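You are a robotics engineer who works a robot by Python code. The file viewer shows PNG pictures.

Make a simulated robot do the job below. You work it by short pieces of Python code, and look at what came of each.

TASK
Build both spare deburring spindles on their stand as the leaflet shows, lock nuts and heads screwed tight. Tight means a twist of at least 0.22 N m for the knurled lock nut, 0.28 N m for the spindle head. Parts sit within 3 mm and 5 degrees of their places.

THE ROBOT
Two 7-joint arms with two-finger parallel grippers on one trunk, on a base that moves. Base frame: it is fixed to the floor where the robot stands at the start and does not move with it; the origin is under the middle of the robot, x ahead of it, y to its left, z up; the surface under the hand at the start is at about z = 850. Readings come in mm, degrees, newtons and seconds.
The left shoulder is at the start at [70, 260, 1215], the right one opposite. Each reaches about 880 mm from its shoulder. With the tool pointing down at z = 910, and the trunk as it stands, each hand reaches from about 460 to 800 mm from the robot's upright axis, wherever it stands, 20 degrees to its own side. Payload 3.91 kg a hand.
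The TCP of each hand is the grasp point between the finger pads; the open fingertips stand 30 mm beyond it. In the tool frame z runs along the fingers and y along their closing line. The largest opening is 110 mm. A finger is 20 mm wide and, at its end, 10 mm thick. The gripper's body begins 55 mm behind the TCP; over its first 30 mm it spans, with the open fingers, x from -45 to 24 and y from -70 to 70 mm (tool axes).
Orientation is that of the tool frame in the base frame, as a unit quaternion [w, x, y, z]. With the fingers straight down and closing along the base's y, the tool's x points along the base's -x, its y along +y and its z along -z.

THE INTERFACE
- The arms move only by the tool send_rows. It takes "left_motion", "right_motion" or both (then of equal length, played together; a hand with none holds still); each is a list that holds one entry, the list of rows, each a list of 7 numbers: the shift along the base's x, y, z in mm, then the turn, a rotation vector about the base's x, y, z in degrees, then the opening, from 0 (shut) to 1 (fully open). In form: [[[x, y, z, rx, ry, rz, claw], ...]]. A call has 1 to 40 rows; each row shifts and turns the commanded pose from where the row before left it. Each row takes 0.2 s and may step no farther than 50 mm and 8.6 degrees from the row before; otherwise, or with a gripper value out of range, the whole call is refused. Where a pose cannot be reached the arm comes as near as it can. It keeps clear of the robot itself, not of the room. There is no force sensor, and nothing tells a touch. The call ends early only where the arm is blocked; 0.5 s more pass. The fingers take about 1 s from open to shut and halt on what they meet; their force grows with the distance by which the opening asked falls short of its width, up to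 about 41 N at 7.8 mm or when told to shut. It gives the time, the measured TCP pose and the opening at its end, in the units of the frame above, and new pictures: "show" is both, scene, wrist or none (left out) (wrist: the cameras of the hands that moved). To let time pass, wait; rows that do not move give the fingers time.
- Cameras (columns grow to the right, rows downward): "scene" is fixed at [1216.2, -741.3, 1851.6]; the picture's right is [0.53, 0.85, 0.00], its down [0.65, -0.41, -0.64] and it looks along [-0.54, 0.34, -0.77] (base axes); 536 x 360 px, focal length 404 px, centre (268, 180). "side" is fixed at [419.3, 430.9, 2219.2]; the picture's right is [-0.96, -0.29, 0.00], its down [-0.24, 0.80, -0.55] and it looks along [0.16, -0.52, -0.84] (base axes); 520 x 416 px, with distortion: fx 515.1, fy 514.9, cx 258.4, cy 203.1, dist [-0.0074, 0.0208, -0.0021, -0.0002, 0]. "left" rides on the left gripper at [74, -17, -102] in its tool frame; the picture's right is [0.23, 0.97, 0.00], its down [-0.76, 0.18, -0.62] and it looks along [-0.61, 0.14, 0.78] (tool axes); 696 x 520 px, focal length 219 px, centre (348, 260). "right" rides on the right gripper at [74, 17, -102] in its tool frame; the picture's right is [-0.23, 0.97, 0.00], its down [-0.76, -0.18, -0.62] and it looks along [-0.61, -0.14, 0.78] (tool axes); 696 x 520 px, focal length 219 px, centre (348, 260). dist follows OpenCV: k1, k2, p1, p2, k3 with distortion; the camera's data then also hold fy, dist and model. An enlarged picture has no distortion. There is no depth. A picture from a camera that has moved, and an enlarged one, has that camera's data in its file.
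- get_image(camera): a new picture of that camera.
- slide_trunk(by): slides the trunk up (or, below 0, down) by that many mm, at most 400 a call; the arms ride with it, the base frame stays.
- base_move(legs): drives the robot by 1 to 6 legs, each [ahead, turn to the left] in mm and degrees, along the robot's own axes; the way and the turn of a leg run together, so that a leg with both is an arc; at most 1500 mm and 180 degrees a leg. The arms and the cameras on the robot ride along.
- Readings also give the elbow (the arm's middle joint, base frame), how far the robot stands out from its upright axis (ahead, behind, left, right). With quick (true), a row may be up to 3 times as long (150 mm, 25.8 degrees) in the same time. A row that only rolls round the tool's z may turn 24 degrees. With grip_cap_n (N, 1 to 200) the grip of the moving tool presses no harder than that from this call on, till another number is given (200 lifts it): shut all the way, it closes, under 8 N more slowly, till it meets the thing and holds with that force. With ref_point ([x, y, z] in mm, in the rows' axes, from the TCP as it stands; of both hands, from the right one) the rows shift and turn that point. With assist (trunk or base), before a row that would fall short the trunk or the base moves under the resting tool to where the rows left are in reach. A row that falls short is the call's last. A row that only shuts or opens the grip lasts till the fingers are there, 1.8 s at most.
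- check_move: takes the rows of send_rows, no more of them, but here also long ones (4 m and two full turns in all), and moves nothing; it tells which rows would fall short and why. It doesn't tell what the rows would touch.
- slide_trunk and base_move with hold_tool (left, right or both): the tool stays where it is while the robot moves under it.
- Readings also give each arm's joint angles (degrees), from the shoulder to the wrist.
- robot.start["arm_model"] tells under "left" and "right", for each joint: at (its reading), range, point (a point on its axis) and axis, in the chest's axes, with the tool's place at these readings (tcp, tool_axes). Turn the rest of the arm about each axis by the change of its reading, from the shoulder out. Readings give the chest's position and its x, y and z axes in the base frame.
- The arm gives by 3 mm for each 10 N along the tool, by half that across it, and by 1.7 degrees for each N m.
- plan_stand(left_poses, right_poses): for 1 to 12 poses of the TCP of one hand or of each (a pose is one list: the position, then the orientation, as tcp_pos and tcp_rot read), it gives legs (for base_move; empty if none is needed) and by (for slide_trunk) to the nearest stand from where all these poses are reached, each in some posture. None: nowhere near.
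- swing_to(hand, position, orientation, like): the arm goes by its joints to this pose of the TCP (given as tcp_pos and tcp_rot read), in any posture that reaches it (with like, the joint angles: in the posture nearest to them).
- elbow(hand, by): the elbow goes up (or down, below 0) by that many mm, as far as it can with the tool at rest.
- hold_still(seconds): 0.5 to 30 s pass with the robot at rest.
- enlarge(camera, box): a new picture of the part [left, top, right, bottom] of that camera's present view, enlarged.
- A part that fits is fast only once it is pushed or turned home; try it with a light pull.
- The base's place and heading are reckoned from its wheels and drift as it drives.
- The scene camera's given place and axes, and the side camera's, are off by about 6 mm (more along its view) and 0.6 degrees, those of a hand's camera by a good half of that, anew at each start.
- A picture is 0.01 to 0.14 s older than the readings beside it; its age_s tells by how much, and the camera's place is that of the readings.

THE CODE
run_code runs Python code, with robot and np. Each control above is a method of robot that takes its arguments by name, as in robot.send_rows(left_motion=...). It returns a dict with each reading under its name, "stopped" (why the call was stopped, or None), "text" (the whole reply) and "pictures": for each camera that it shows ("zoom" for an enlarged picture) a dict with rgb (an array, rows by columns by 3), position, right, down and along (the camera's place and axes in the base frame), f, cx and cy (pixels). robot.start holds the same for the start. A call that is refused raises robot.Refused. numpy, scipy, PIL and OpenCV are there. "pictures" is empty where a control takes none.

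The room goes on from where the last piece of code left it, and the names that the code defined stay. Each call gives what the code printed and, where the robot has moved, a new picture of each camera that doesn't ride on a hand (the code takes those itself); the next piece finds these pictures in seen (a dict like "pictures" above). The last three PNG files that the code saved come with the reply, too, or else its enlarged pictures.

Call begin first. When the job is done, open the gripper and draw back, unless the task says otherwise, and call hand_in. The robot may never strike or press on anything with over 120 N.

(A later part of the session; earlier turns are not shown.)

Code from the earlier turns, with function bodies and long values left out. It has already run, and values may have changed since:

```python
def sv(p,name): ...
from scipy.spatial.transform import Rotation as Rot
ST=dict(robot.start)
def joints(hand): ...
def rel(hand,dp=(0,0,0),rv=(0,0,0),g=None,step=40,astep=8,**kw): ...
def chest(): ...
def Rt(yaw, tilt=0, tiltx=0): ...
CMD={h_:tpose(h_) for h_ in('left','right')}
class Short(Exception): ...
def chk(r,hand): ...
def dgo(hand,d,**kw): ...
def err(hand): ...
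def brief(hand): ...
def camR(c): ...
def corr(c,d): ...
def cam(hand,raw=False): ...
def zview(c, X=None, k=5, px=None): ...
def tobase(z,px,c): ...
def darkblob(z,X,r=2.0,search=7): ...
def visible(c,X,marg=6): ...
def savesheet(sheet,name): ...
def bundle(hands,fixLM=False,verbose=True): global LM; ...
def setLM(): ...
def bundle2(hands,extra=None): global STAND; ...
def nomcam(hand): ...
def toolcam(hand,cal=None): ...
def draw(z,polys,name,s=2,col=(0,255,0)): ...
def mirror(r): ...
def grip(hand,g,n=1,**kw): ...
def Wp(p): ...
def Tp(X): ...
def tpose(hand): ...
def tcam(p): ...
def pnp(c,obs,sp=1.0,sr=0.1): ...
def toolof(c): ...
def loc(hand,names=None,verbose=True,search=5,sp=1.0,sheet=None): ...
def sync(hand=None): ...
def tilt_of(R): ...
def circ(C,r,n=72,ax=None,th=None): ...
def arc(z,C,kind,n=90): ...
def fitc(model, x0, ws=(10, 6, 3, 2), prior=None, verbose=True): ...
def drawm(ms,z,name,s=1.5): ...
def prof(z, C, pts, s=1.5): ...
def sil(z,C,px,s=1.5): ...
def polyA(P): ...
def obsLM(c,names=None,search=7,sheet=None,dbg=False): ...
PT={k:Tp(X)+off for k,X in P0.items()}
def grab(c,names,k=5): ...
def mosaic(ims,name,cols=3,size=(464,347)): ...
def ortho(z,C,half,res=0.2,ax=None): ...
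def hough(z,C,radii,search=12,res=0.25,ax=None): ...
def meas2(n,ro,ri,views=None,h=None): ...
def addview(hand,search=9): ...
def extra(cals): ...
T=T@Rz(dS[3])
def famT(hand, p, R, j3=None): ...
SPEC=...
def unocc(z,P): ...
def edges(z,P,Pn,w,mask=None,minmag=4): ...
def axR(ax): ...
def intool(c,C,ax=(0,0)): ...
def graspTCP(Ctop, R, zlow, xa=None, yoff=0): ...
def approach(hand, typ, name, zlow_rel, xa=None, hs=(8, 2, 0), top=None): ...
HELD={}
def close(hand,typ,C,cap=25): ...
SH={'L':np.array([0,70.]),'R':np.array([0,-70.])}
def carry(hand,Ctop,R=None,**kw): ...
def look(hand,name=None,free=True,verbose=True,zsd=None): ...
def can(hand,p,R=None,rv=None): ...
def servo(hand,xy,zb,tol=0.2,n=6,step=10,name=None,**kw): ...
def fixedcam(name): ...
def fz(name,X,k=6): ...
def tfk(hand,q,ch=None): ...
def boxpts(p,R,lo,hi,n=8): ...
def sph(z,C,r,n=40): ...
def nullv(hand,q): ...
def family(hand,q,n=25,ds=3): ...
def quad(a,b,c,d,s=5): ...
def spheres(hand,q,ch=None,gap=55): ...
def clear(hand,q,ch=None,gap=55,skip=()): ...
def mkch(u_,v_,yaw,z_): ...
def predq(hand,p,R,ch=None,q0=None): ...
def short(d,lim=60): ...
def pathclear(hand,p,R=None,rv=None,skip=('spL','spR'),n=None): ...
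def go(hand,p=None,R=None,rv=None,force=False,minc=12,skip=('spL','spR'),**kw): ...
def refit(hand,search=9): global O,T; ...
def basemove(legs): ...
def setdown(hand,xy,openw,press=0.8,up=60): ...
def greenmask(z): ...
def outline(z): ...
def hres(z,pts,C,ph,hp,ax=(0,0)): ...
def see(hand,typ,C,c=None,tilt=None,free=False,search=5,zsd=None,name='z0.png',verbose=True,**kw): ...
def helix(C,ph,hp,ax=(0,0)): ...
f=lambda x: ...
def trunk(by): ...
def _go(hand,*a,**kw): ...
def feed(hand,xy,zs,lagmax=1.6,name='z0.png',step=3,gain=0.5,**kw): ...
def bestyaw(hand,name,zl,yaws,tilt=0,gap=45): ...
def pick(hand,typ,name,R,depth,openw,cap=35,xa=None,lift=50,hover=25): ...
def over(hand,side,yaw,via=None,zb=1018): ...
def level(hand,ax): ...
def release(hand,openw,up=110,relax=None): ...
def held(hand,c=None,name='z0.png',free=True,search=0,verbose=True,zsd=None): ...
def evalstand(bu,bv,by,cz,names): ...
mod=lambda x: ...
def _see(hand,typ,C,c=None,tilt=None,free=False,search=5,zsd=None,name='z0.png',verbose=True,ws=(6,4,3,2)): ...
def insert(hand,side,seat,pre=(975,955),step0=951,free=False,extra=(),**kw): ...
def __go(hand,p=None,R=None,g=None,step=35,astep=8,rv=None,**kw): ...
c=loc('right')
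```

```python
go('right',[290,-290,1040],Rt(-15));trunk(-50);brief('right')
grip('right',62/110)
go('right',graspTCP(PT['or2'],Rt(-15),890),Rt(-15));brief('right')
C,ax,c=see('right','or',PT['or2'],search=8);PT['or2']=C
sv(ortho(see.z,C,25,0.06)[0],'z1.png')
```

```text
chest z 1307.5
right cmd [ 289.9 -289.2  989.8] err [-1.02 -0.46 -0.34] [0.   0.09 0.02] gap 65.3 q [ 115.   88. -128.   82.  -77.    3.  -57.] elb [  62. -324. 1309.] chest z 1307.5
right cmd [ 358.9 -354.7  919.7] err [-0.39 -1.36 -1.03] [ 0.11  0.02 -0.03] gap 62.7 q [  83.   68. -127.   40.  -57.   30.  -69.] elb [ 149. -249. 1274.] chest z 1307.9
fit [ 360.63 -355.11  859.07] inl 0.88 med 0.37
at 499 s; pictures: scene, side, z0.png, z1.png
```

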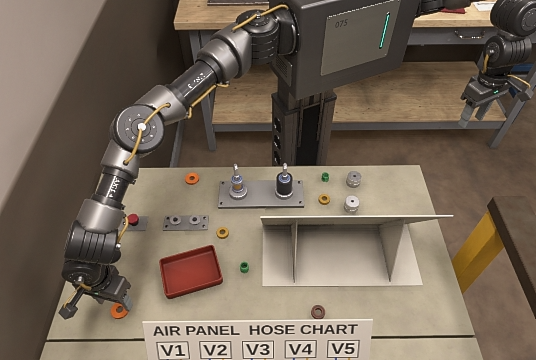

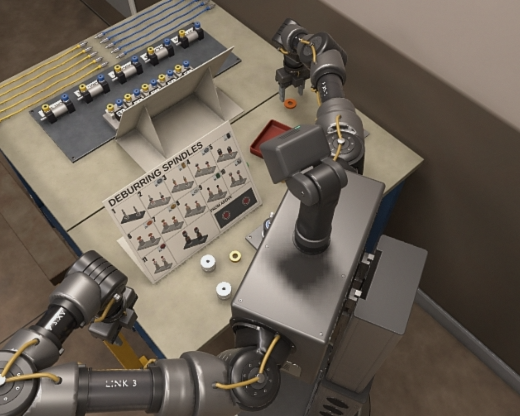

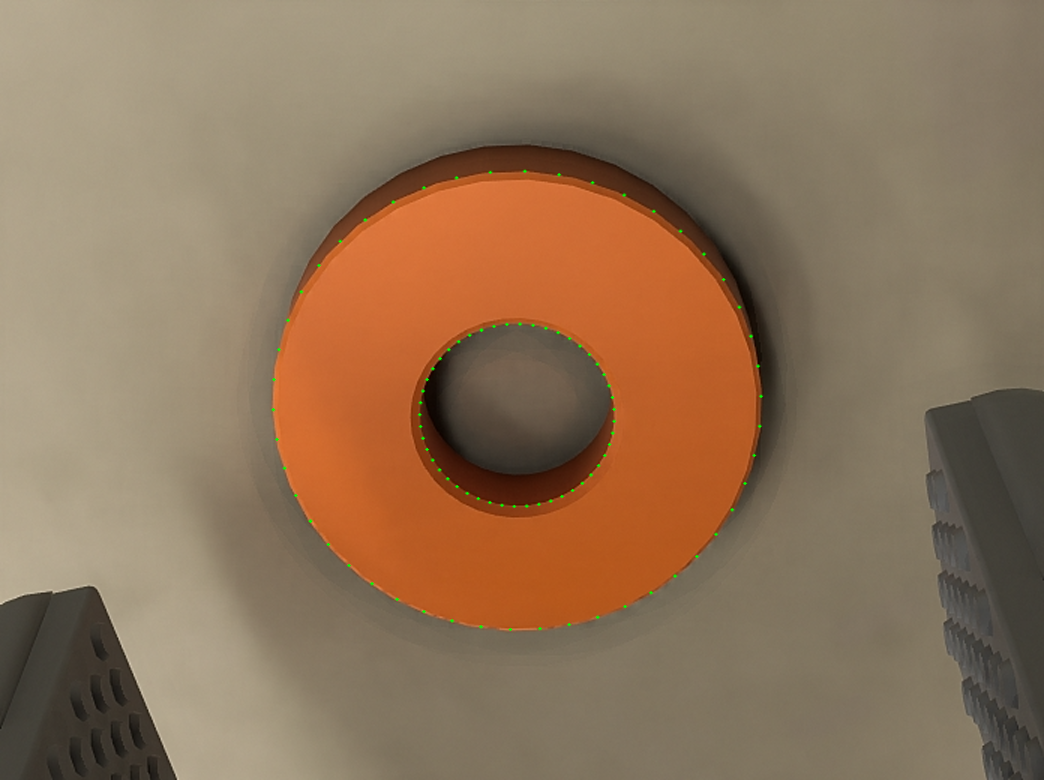

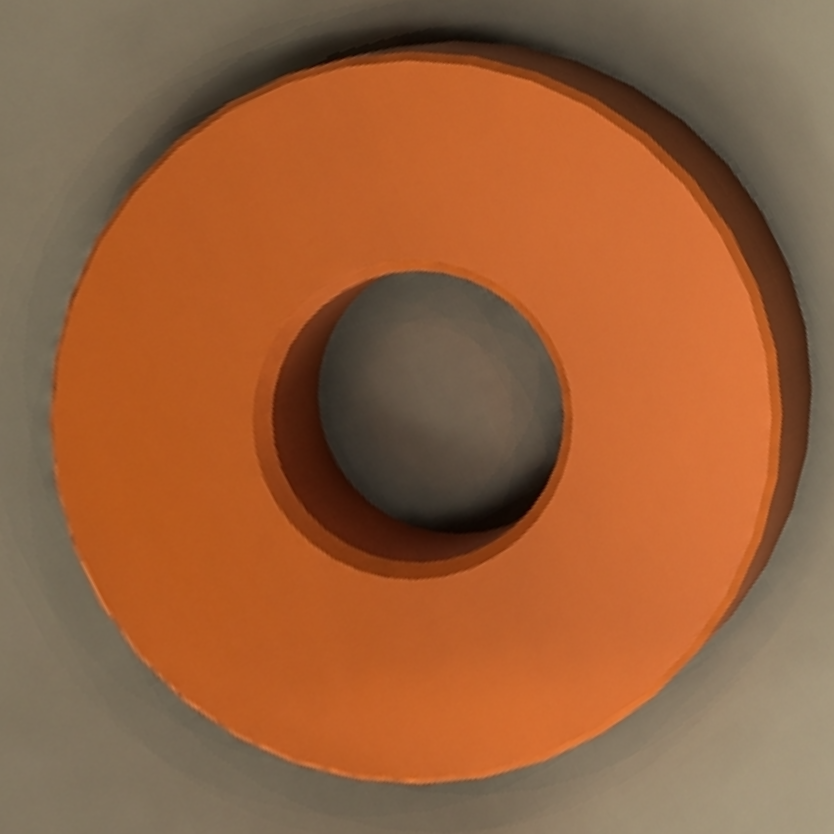

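```python
z=see.z
mod=lambda x:[(z,x[:3]-[0,0,.5],21.97,'all'),(z,x[:3]-[0,0,.8],x[4],'all'),(z,x[:3]-[0,0,x[3]-.5],21.97,('near',50)),(z,x[:3]-[0,0,x[3]-.8],x[4],('far',45))]
x=fitc(mod,[*C[:2],C[2]+.5,8,8.8],ws=(4,3,2))
hh=round(x[3],1);SPEC['or']=dict(h=hh,ro=22,circ=[(-.5,21.97,'all'),(-.8,round(x[4],2),'all'),(-hh+.5,21.97,('near',50))]);PT['or2']=x[:3].copy()
C,c=approach('right','or','or2',-(hh-1.3),hs=(10,3,0))
close('right','or',C,200)
dgo('right',[-5,3,55],step=10);held('right');brief('right')
```

```text
fit [ 360.43 -355.    859.26    7.97    8.76] inl 0.86 med 0.09
 h 10 off [-0.78 -0.35  0.21] part [ 361.09 -355.73  858.  ] q 0.83
 h 3 off [ 1.22  0.93 -1.08] part [ 361.23 -356.29  858.8 ] q 0.91
 h 0 off [-0.36 -0.71  0.58] part [ 360.86 -355.21  858.47] q 0.89
closed gap 41.5 in tool [ 0.2  -0.07 23.73] tilt [0.1 0.1] q 0.82
held top [ 355.6  -351.74  914.09] tilt [0.12 0.09] in tool [ 0.19 -0.07 23.79] slip [-0.02  0.    0.06] q 0.7 gap 41.5
right cmd [ 355.3 -352.   937.8] err [-0.3   0.24 -1.14] [ 0.06  0.36 -0.03] gap 41.5 q [  87.   70. -123.   42.  -63.   26.  -72.] elb [ 146. -259. 1278.] chest z 1303.9
at 504 s; pictures: scene, side, z0.png
```

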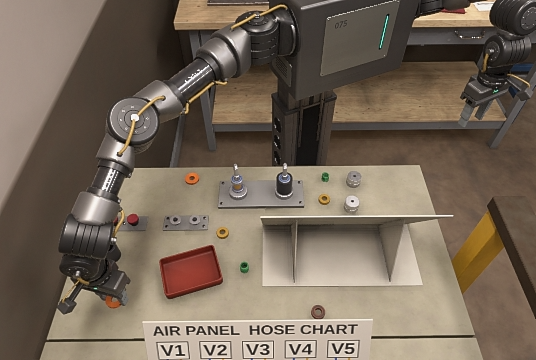

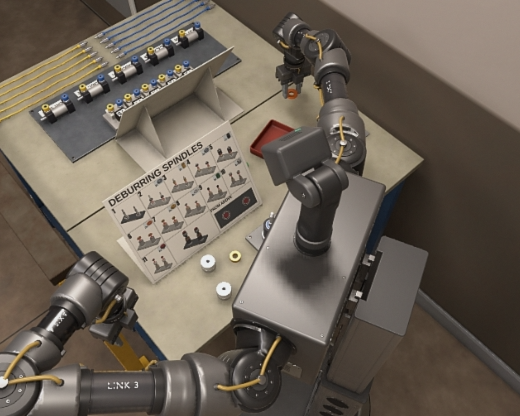

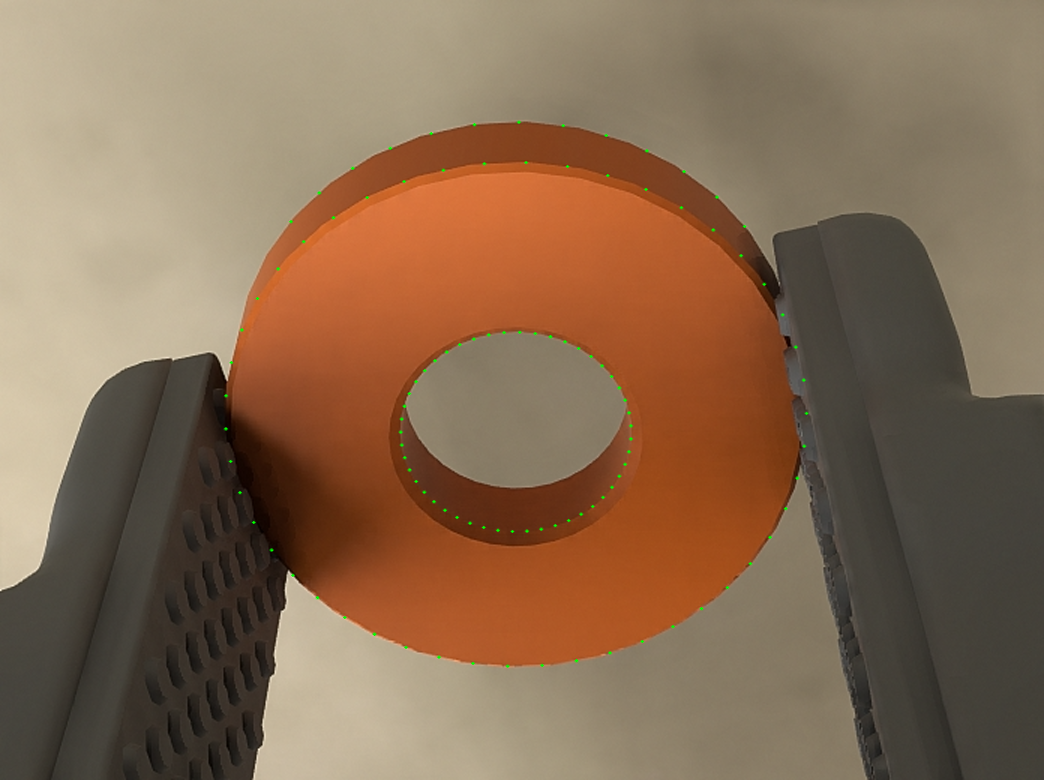

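```python
carry('right',[220,-300,935],step=20);carry('right',[25,-310,925],Rt(-30),step=20);brief('right')
PT['or2']=setdown('right',[22,-310],62,up=70)
go('right',[150,-170,1000],Rt(-70));brief('right')
c=loc('right');C,ax,c=see('right','spr',PT['spr1'],c=c);PT['spr1']=C
for yaw,t in[(-90,-15),(-90,-22),(-110,-20),(-70,-20),(-90,-28)]:
    R=Rt(yaw,t);q=predq('right',graspTCP(PT['spr1'],R,858,4),R);print(yaw,t,None if q is None else (q.round(0),short(clear('right',q,gap=40),60)))
```

```text
right cmd [  24.8 -310.   948.8] err [ 0.4  -0.56  0.58] [-0.    0.11  0.05] gap 41.5 q [  86.  125. -111.  122.  -68.  -10.  -41.] elb [-181. -380. 1308.] chest z 1303.3
set down at [  22.8 -311.6  858. ] q 0.91
right cmd [ 150. -170. 1000.] err [-1.34  0.15 -1.43] [ 0.    0.   -0.13] gap 62.2 q [ 79.  96. -93. 129. -78.  -8.  37.] elb [  15. -353. 1316.] chest z 1318.1
loc ['s3', 'w1', 'w2', 'w3', 'w4'] shift [-0.57  0.7  -0.34] [-0.02 -0.08  0.1 ] res 0.036
spring [250.68 -42.9  874.46 180.55   0.     0.  ] inl 1.0 40
-90 -15 (array([ 49.,  74., -75., 103., -57.,  -5.,  47.]), {'leaf': (44, 'body'), 'tray': (41, 'fing')})
-90 -22 (array([ 45.,  76., -74., 101., -49.,   2.,  43.]), {'leaf': (56, 'body'), 'tray': (38, 'fing')})
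-110 -20 (array([ 42.,  78., -73., 107., -45.,  -9.,  64.]), {'leaf': (33, 'body'), 'tray': (31, 'fing')})
-70 -20 (array([ 54.,  72., -79.,  96., -59.,   6.,  24.]), {'leaf': (59, 'bump'), 'tray': (44, 'fing')})
-90 -28 (array([ 42.,  78., -73.,  99., -43.,   8.,  40.]), {'tray': (35, 'fing')})
at 515 s; pictures: scene, side, z0.png
```

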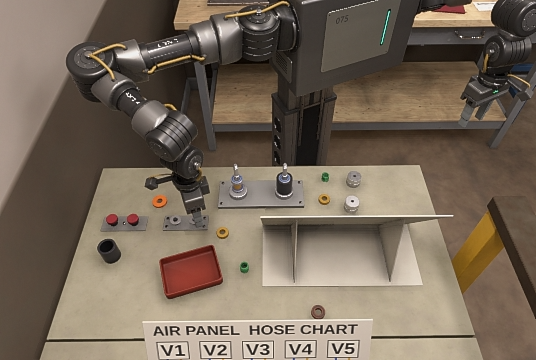

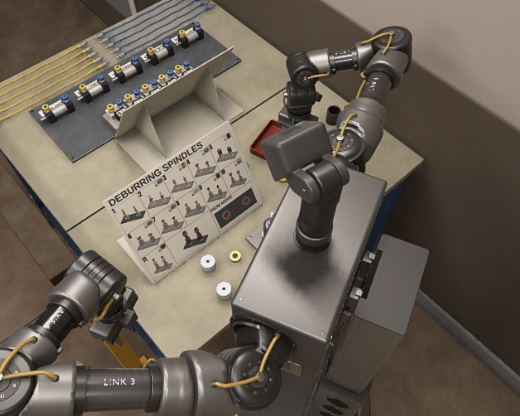

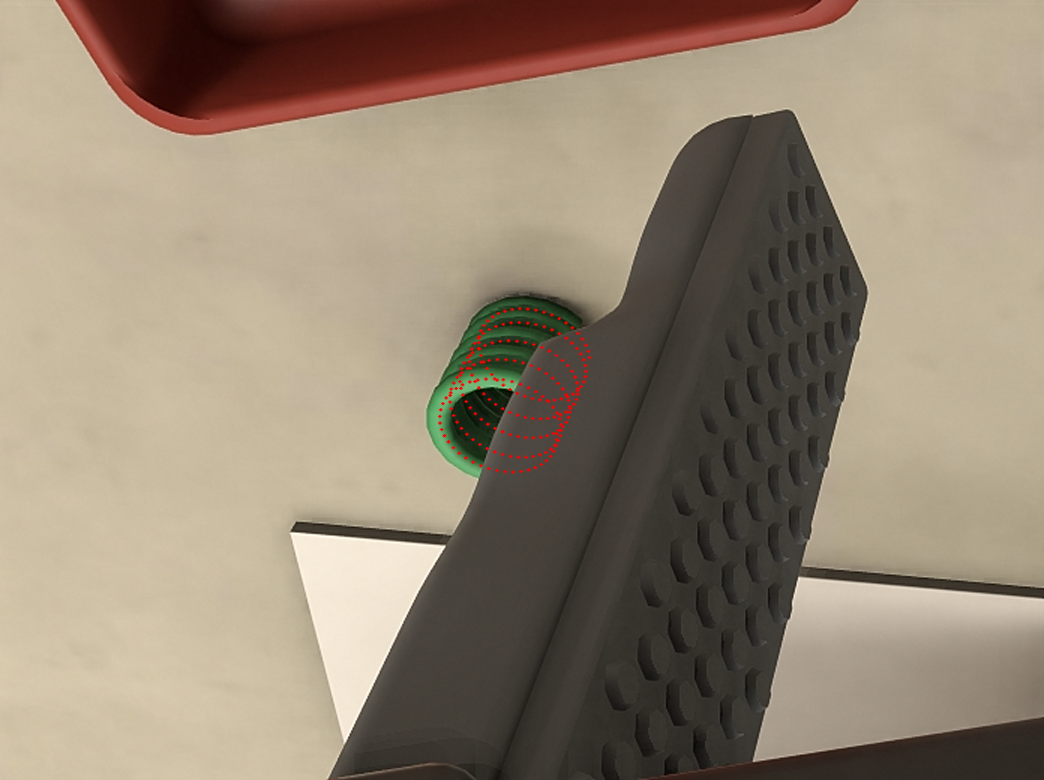

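```python
PT['spr1'][2]=876;R=Rt(-85,-15);grip('right',42/110)
go('right',graspTCP(PT['spr1'],R,935,3)+[0,-25,0],R);brief('right')
go('right',graspTCP(PT['spr1'],R,890,3));
C,ax,c=see('right','spr',PT['spr1'],name='z1.png');PT['spr1']=C
C,c=approach('right','spr','spr1',-17,xa=3,hs=(20,4,0))
def close(hand,typ,C,cap=200):
    grip(hand,0,grip_cap_n=cap)
    C2,ax,c=see(hand,typ,C,search=2,name=None,verbose=False,free=typ!='spr')
    HELD[hand]=(typ,*intool(c,C2,ax));print('closed gap',ST[hand+'_finger_gap'],'in tool',HELD[hand][1].round(2),'tilt',ax.round(1),'q',round(fitc.q,2),'top',C2.round(1))
close('right','spr',C)
dgo('right',[0,-12,50],step=10);held('right');brief('right')
carry('right',[150,-170,935],step=20);carry('right',[30,-215,925],Rt(-60,-15),step=20);brief('right')
PT['spr1']=setdown('right',[25,-215],42,up=60)
```

```text
right cmd [251.1 -72.7 966.3] err [ 0.23  0.03 -0.01] [ 0.28  0.33 -0.14] gap 41.8 q [ 74.  81. -90. 109. -65.   3.  47.] elb [  94. -302. 1285.] chest z 1308.3
spring [251.15 -44.94 875.51 233.2    0.     0.  ] inl 0.98 209
 h 20 off [-0.2  -0.04 -0.36] part [250.48 -45.62 875.96] q 1.0
 h 4 off [-0.31 -0.22  0.14] part [251.12 -44.97 875.41] q 0.99
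 h 0 off [ 0.08 -0.56  0.35] part [251.36 -45.21 875.19] q 1.0
closed gap 22.0 in tool [-0.54 -0.07 15.06] tilt [0. 0.] q 0.99 top [249.3 -44.4 876. ]
held top [251.18 -55.81 920.71] tilt [ 0.06 -0.05] in tool [ 0.39 -0.06 19.41] slip [0.93 0.   4.35] q 0.83 gap 22.2
right cmd [251.7 -60.8 939.9] err [-1.09  0.19 -0.55] [ 0.11  0.28 -0.21] gap 22.2 q [ 72.  78. -93. 107. -60.   1.  47.] elb [ 108. -290. 1278.] chest z 1309.4
right cmd [  32.3 -219.1  943.8] err [ 0.19 -1.25 -0.48] [ 0.01 -0.1  -0.17] gap 22.2 q [  59.  113. -102.  126.  -48.    2.    2.] elb [ -81. -375. 1359.] chest z 1302.4
set down at [  26.6 -216.4  876.3] q 0.97
at 530 s; pictures: scene, side, z1.png, z0.png
```

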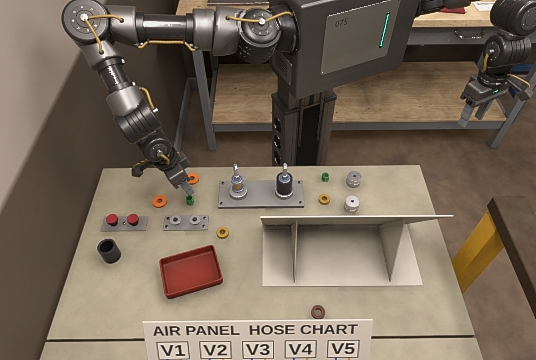

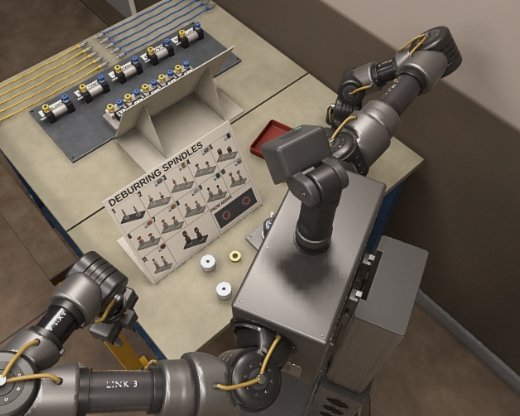

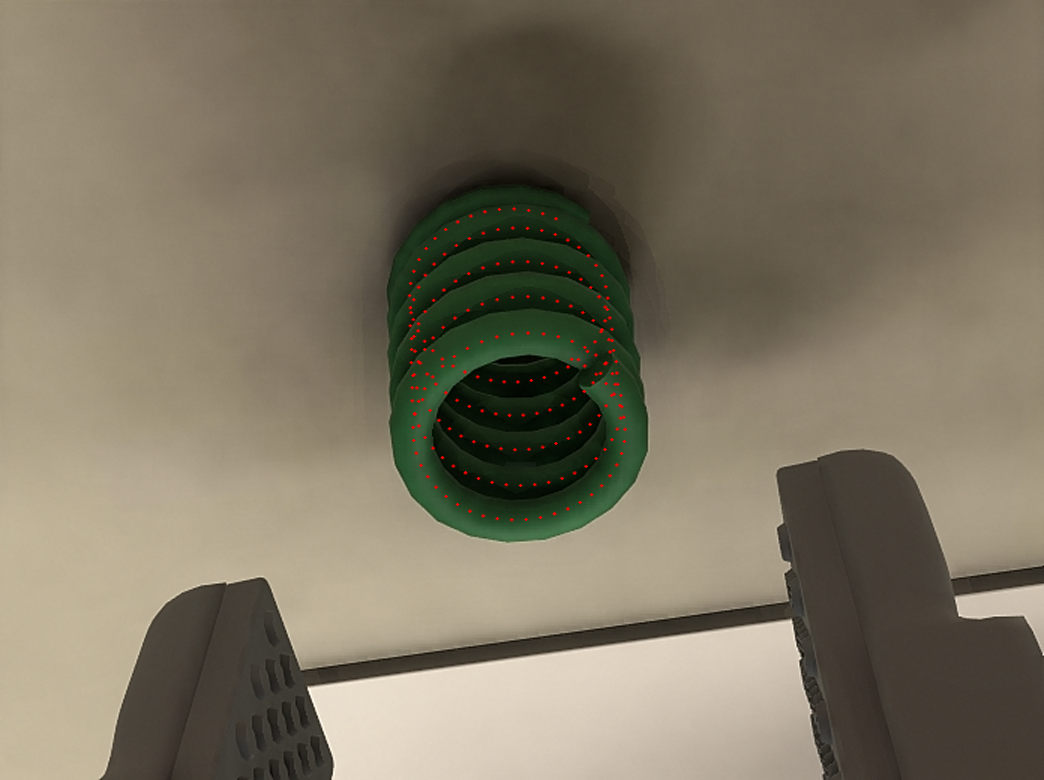

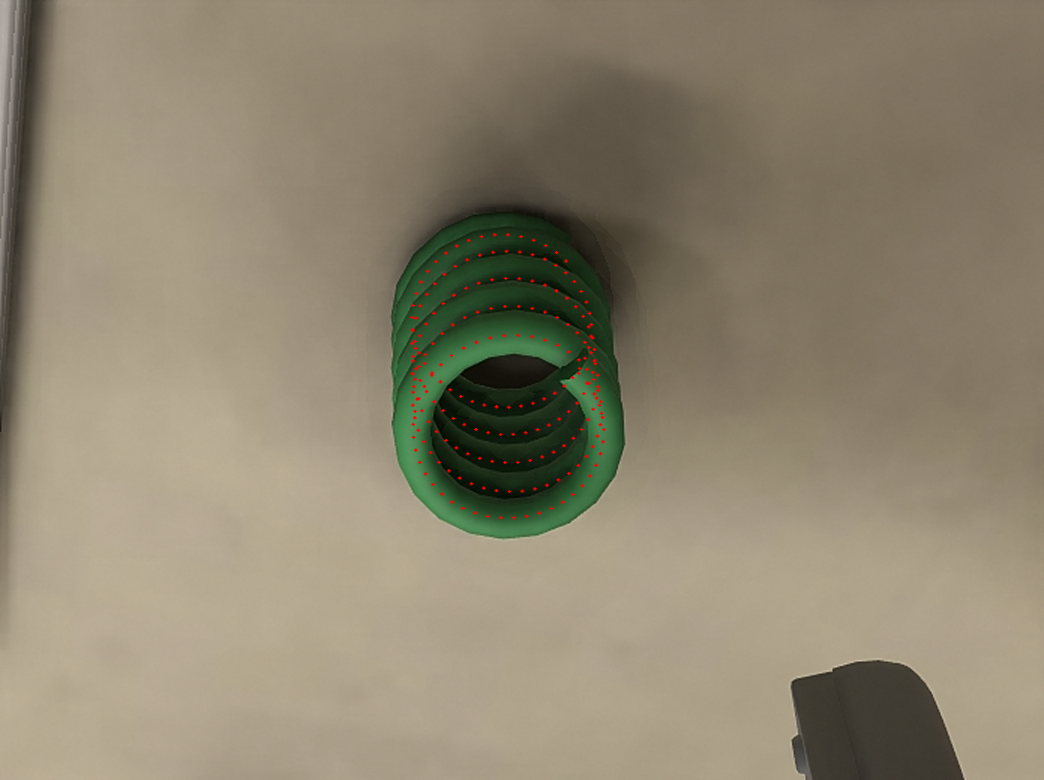

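```python
go('right',[100,-290,990],Rt(-20));grip('right',68/110)
PT['sl2'][2]=904.4
go('right',[200,-400,990],Rt(10));brief('right')
pick('right','sl','sl2',Rt(10),16,68,cap=200)
```

```text
right cmd [ 200. -400.  990.] err [-1.01 -1.36 -1.23] [0.28 0.23 0.08] gap 68.0 q [ 48. 103. -77.  82. -63.  13. -92.] elb [ -17. -360. 1349.] chest z 1305.5
seen [ 206.8 -412.9  903.7] 0.79
 h 19 off [ 1.73 -0.5  -0.98] part [ 205.76 -412.96  903.37] q 0.82
 h 4 off [0.17 0.39 0.16] part [ 206.16 -411.11  904.37] q 0.84
 h 0 off [0.25 0.1  0.95] part [ 206.23 -412.25  904.58] q 0.81
closed gap 46.8 in tool [-0.48 -0.04 14.48] tilt [-0.  -0.1] q 0.74 top [ 205.2 -411.9  903.3]
held top [ 204.1  -412.55  954.26] tilt [ 0.1 -0.1] in tool [-0.45 -0.02 14.4 ] slip [ 0.03  0.02 -0.07] q 0.7 gap 46.8
right cmd [ 206.  -412.9  969. ] err [ 0.43  0.16 -0.39] [-0.08  0.21 -0.15] gap 46.8 q [ 54. 100. -84.  76. -62.  12. -95.] elb [  -2. -356. 1337.] chest z 1311.7
at 542 s; pictures: scene, side, z1.png, z0.png
```

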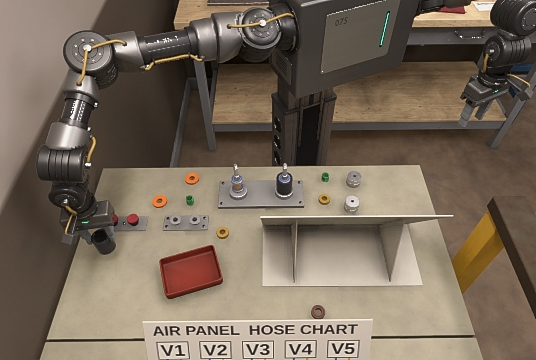

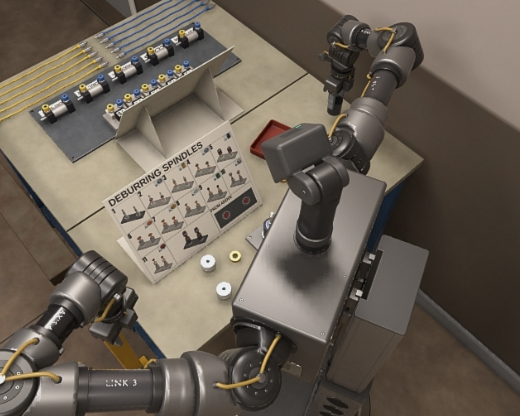

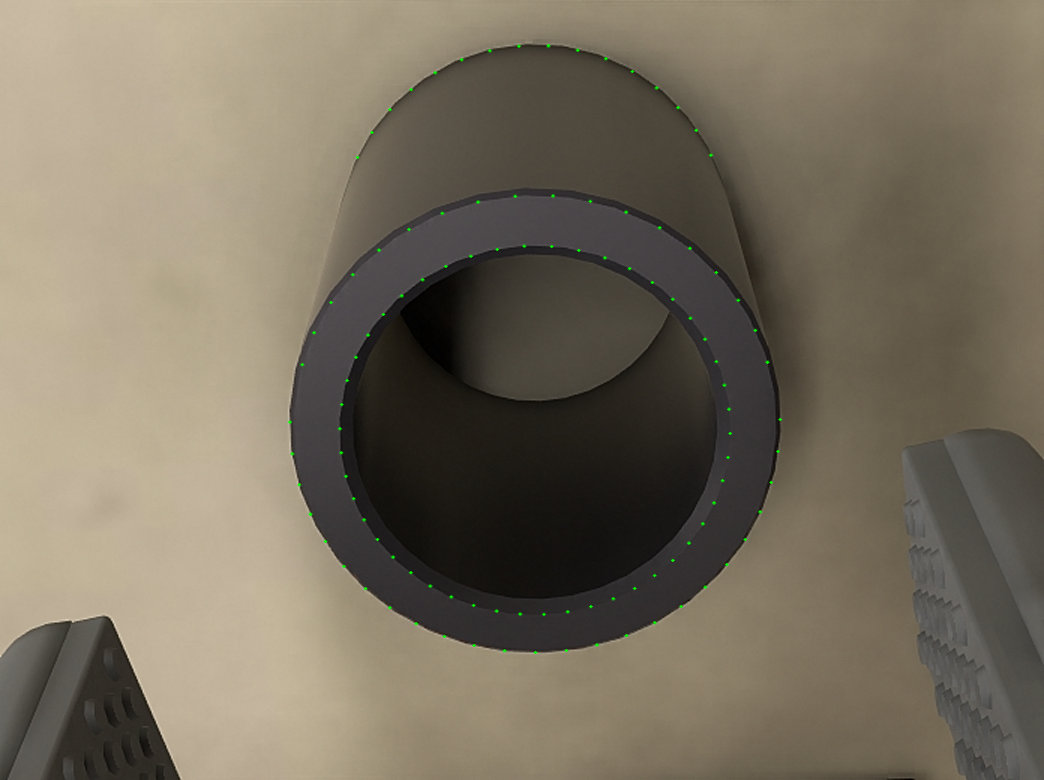

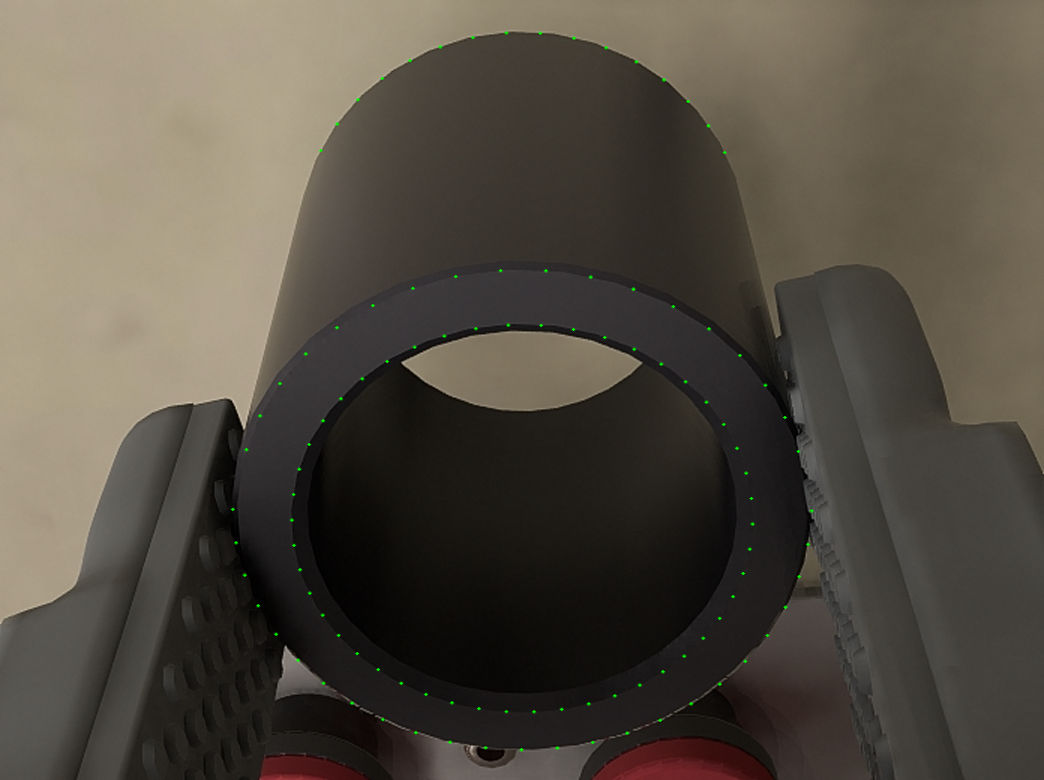

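```python
carry('right',[195,-270,975],Rt(0),step=20);carry('right',[190,-130,990],step=20);brief('right')
trunk(50)
ch=mkch(-311,204,10,1360);print(short(clear('right',joints('right'),ch),90),short(clear('left',joints('left'),ch),90),tfk('right',joints('right'),ch)[0])
basemove([[0,-15],[-125,0]]);held('right',name=None);brief('right')
carry('right',[20,-190,1072],Rt(0),step=20,astep=5);sync('right');refit('right',12);refit('right');brief('right')
over('right','R',0)
servo('right',SH['R'],1001,n=1)
B=insert('right','R',881,pre=(965,939),step0=935,extra=(897,894,891));brief('right')
```

```text
right cmd [ 190.4 -130.  1004.4] err [ 0.11 -1.44  0.16] [-0.14  0.08 -0.05] gap 46.8 q [ 60.  87. -68. 125. -85.  -6. -28.] elb [  65. -325. 1297.] chest z 1311.7
chest z 1360.2
{'wall': (54, 'elbow')} {} [  87.54 -245.59 1052.96]
base [-428.  183. 1361.] 9.4
held top [ -35.18 -269.91 1038.86] tilt [ 0.06 -0.1 ] in tool [-0.46 -0.03 14.45] slip [-0.02 -0.01  0.05] q 0.78 gap 46.8
right cmd [ -34.7 -270.  1053.3] err [-1.05 -0.85  0.66] [ 0.   -0.    0.07] gap 46.8 q [ 70.  87. -79. 125. -84.  -6. -28.] elb [-209. -428. 1350.] chest z 1360.5
loc ['s1', 's2', 's3', 'w1', 'w2', 'w3', 'w4'] shift [ 0.08  4.78 -0.02] [-0.04  0.17 -0.23] res 0.028
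loc ['s1', 's2', 's3', 'w1', 'w2', 'w3', 'w4'] shift [-0.03 -0.01 -0.  ] [-0.03  0.04 -0.08] res 0.025
right cmd [  19.5 -187.4 1087.3] err [-1.15  0.45 -1.01] [0.1  0.13 0.02] gap 46.8 q [ 105.   70. -113.  125.  -80.   -1.  -27.] elb [-114. -372. 1396.] chest z 1366.5
right cmd [   0.5  -70.  1085.9] err [-0.77  2.19 -0.98] [0.   0.   0.22] gap 46.8 q [ 106.   51. -116.  135.  -74.   -2.    0.] elb [ -21. -288. 1424.] chest z 1362.2
 bottom [   0.61  -69.65 1001.37] tilt [ 0.2 -0.2] tool [-0.43 -0.03 14.44] q 0.65 lm s1s2s3w1w2w3 cmd-true [-0.22 -0.68 -0.57] gap 46.8
 bottom [ -0.75 -69.93 965.33] tilt [ 0.2 -0.1] tool [-0.43 -0.03 14.45] q 0.64 lm s1s2s3w1 cmd-true [ 0.88 -0.73 -0.46] gap 46.8
 bottom [ -0.46 -70.6  939.07] tilt [ 0.1 -0.1] tool [-0.44 -0.04 14.46] q 0.61 lm s1s2s3w1 cmd-true [ 1.01 -0.16 -0.55] gap 46.8
 bottom [ -0.16 -69.97 938.62] tilt [ 0.1 -0.2] tool [-0.43 -0.03 14.45] q 0.65 lm s1s2s3w1 cmd-true [ 1.03 -0.43 -0.13] gap 46.8
 bottom [  0.27 -69.91 936.21] tilt [ 0.1 -0.2] tool [-0.43 -0.04 14.45] q 0.57 lm s1s2s3w1 cmd-true [ 0.69 -0.48 -0.33] gap 46.8
 bottom [ -0.32 -70.1  934.87] tilt [ 0.1 -0.2] tool [-0.43 -0.03 14.45] q 0.62 lm s1s2s3w1 cmd-true [ 1.19 -0.33 -0.99] gap 46.8
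 bottom [  0.22 -69.2  932.67] tilt [ 0.1 -0.2] tool [-0.43 -0.04 14.45] q 0.61 lm s1s2s3w1 cmd-true [ 0.82 -1.25 -1.29] gap 46.8
 bottom [  0.01 -70.6  928.11] tilt [ 0.1 -0.2] tool [-0.43 -0.04 14.46] q 0.6 lm s1s2s3w1 cmd-true [ 0.85 -0.18 -1.25] gap 46.8
 bottom [ -0.04 -69.91 915.37] tilt [ 0.1 -0.2] tool [-0.42 -0.04 14.45] q 0.62 lm s1s2s3w1 cmd-true [ 0.94 -0.58 -0.49] gap 46.8
 bottom [ -0.64 -70.04 903.67] tilt [ 0.1 -0.2] tool [-0.42 -0.03 14.44] q 0.64 lm s1s2s3w1 cmd-true [ 1.6  -0.51 -0.78] gap 46.8
 bottom [  0.27 -69.61 897.32] tilt [ 0.1 -0.2] tool [-0.43 -0.04 14.45] q 0.62 lm s1s2s3w1 cmd-true [ 0.97 -0.92 -0.43] gap 46.8
 bottom [ -0.03 -69.81 894.03] tilt [ 0.  -0.2] tool [-0.42 -0.04 14.45] q 0.61 lm s2s3w1 cmd-true [ 1.09 -1.   -0.15] gap 46.8
 bottom [  0.19 -69.9  891.69] tilt [ 0.1 -0.2] tool [-0.41 -0.03 14.43] q 0.62 lm s1s2s3w1 cmd-true [ 0.97 -0.95 -0.79] gap 46.8
 bottom [ -0.6  -70.06 884.04] tilt [ 0.  -0.2] tool [-0.42 -0.03 14.44] q 0.61 lm s2s3w1 cmd-true [ 1.62 -0.92 -0.14] gap 46.8
 bottom [ -0.15 -70.28 882.66] tilt [ 0.2 -0. ] tool [-0.43 -0.03 14.46] q 0.63 lm s2s3w1 cmd-true [ 1.25 -0.48 -1.  ] gap 46.8
 bottom [ -0.07 -70.49 881.24] tilt [ 0.1 -0.2] tool [-0.43 -0.03 14.44] q 0.71 lm s2w1 cmd-true [ 1.42 -0.21 -1.34] gap 46.8
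 bottom [ -0.04 -70.49 881.1 ] tilt [ 0.  -0.1] tool [-0.43 -0.03 14.45] q 0.68 lm s2w1 cmd-true [ 1.38 -0.09 -2.42] gap 46.8
LAG 2.3 tilt [ 0.  -0.1]
ended at [ -0.05 -70.48 881.08] seat 881
right cmd [  1.7 -70.6 946.5] err [-2.24  0.48  2.94] [-0.09 -0.17  0.22] gap 46.8 q [  86.   48. -121.  121.  -61.  -19.  -12.] elb [  -6. -273. 1328.] chest z 1362.9
at 568 s; pictures: scene, side, z0.png
```

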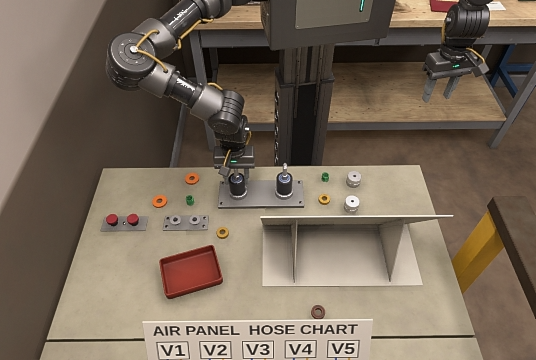

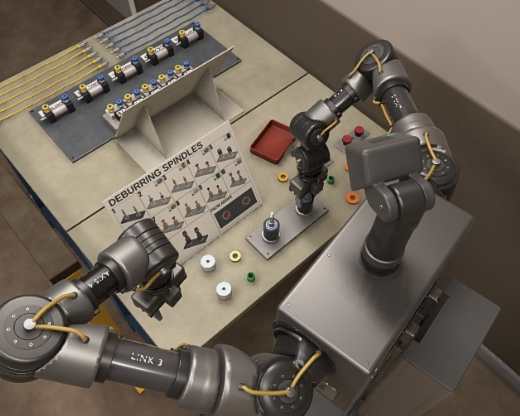

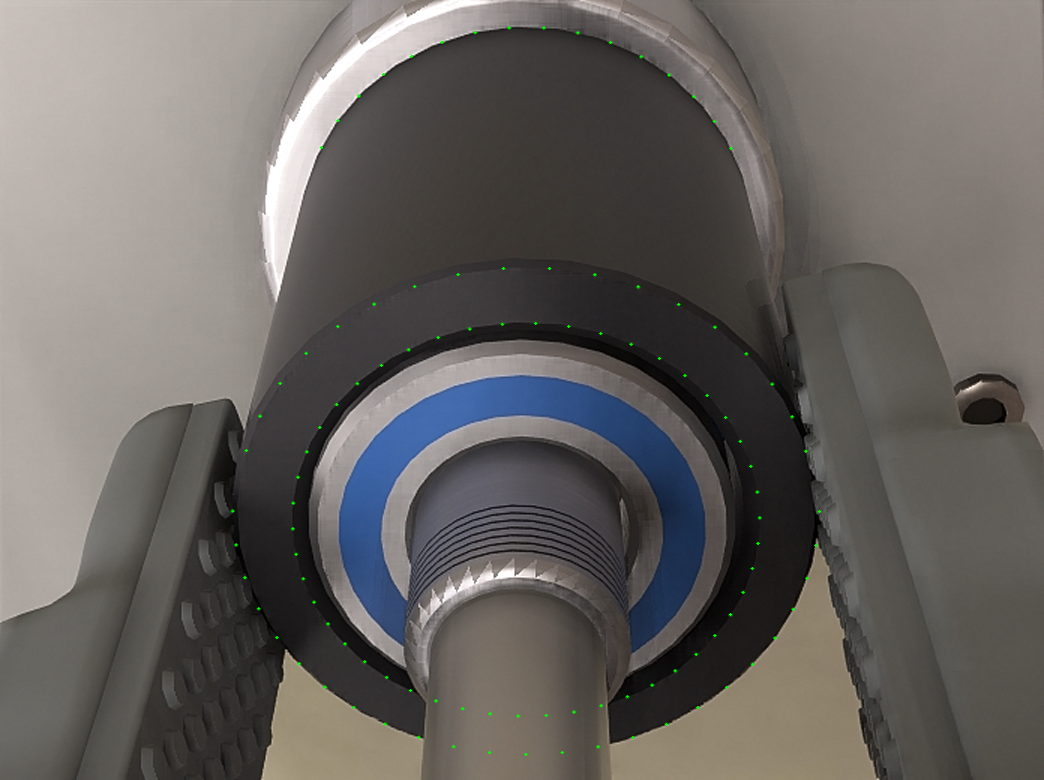

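```python
release('right',66,up=105,relax=1.8)
go('right',[-40,-200,1040],Rt(0));PT['or1'][2]=859
pick('right','or','or1',Rt(0),6.9,62,cap=200)
carry('right',[-20,-180,1000],step=20)
over('right','L',0,via=[10,-100])
servo('right',SH['L'],1001,n=1)
B=insert('right','L',935);brief('right')
```

```text
right cmd [   1.7  -70.6 1053.3] err [-1.92 -0.03 -0.96] [ 0.02 -0.14  0.22] gap 65.8 q [ 100.   51. -118.  132.  -71.   -8.   -2.] elb [ -18. -287. 1400.] chest z 1365.3
seen [ -67.6 -218.7  857.9] 0.84
 h 9.9 off [ 0.02  0.56 -1.01] part [ -69.03 -220.33  857.86] q 0.82
 h 3 off [-0.91  0.24  1.01] part [ -67.71 -219.89  858.74] q 0.84
 h 0 off [ 0.11 -0.31 -0.2 ] part [ -67.42 -219.8   857.37] q 0.84
closed gap 42.6 in tool [ 0.12 -0.07 22.53] tilt [ 0.1 -0.1] q 0.83 top [ -67.9 -219.6  858.7]
held top [ -67.95 -219.65  908.37] tilt [ 0.13 -0.17] in tool [ 0.07 -0.08 22.61] slip [-0.05 -0.01  0.07] q 0.8 gap 42.6
right cmd [ -66.3 -221.3  930.7] err [-1.71  2.01  1.11] [ 0.06 -0.22  0.22] gap 42.6 q [  76.   77. -117.  122.  -55.  -23.  -42.] elb [-157. -399. 1327.] chest z 1364.5
right cmd [  -0.1   69.9 1048.6] err [-3.13  1.44 -1.64] [ 0.03 -0.11  0.22] gap 42.6 q [  98.   26. -113.  127.  -70.   -6.   18.] elb [  51. -138. 1396.] chest z 1361.5
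 bottom [  -0.2    70.11 1000.65] tilt [-0.  -0.1] tool [ 0.1  -0.07 22.55] q 0.78 lm s1s2s4 cmd-true [ 1.9  -0.8  -0.08] gap 42.6
 bottom [ -0.14  69.52 975.49] tilt [-0.  -0.1] tool [ 0.09 -0.07 22.58] q 0.71 lm s1s2 cmd-true [ 1.95 -0.26 -0.58] gap 42.6
 bottom [ -0.02  69.61 954.96] tilt [-0.  -0.2] tool [ 0.11 -0.07 22.57] q 0.65 lm s1s2 cmd-true [ 1.93 -0.08 -0.51] gap 42.6
 bottom [  0.18  70.64 955.14] tilt [-0.  -0.3] tool [ 0.12 -0.06 22.55] q 0.63 lm s1s2 cmd-true [ 1.78 -0.9  -0.64] gap 42.6
 bottom [  0.12  70.75 955.14] tilt [ 0.  -0.3] tool [ 0.12 -0.06 22.54] q 0.66 lm s1s2 cmd-true [ 1.75 -1.36 -0.7 ] gap 42.6
 bottom [ -0.63  70.04 954.84] tilt [-0.1 -0.2] tool [ 0.11 -0.07 22.57] q 0.6 lm s1s2 cmd-true [ 2.4  -1.09 -0.51] gap 42.6
 bottom [ -0.4   69.89 952.19] tilt [-0.1 -0.2] tool [ 0.09 -0.08 22.6 ] q 0.58 lm s1s2 cmd-true [ 2.49 -0.94 -0.71] gap 42.6
 bottom [ -0.07  69.93 950.89] tilt [-0.1 -0.2] tool [ 0.1  -0.07 22.59] q 0.6 lm s1s2 cmd-true [ 2.34 -0.93 -1.39] gap 42.6
 bottom [  0.23  70.11 947.74] tilt [-0.1 -0.1] tool [ 0.1  -0.07 22.59] q 0.59 lm s1s2 cmd-true [ 2.07 -1.08 -0.75] gap 42.6
 bottom [  0.12  70.19 943.82] tilt [-0.1 -0.2] tool [ 0.1  -0.08 22.61] q 0.48 lm s1s2 cmd-true [ 2.09 -1.18 -1.34] gap 42.6
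 bottom [ -0.12  70.43 937.96] tilt [-0.1 -0.1] tool [ 0.09 -0.07 22.59] q 0.45 lm s1s2 cmd-true [ 2.18 -1.57 -0.47] gap 42.6
 bottom [ -0.1   69.79 935.84] tilt [-0.1 -0.2] tool [ 0.09 -0.08 22.61] q 0.42 lm s1s2 cmd-true [ 2.3  -1.1  -0.56] gap 42.6
 bottom [ -0.02  69.71 934.65] tilt [-0.  -0.2] tool [ 0.09 -0.07 22.6 ] q 0.47 lm s1s2 cmd-true [ 2.24 -0.91 -1.16] gap 42.6
 bottom [ -0.18  69.77 934.63] tilt [-0.1 -0.3] tool [ 0.09 -0.07 22.58] q 0.44 lm s1s2 cmd-true [ 2.47 -0.85 -2.32] gap 42.6
LAG 1.83 tilt [-0.1 -0.3]
ended at [ -0.19  69.77 934.63] seat 935
right cmd [  2.1  68.9 962.9] err [-1.75  1.52  2.98] [-0.05 -0.25  0.22] gap 42.6 q [  86.   25. -117.  118.  -65.  -16.    9.] elb [  51. -136. 1327.] chest z 1368.1
at 598 s; pictures: scene, side, z1.png, z0.png
```

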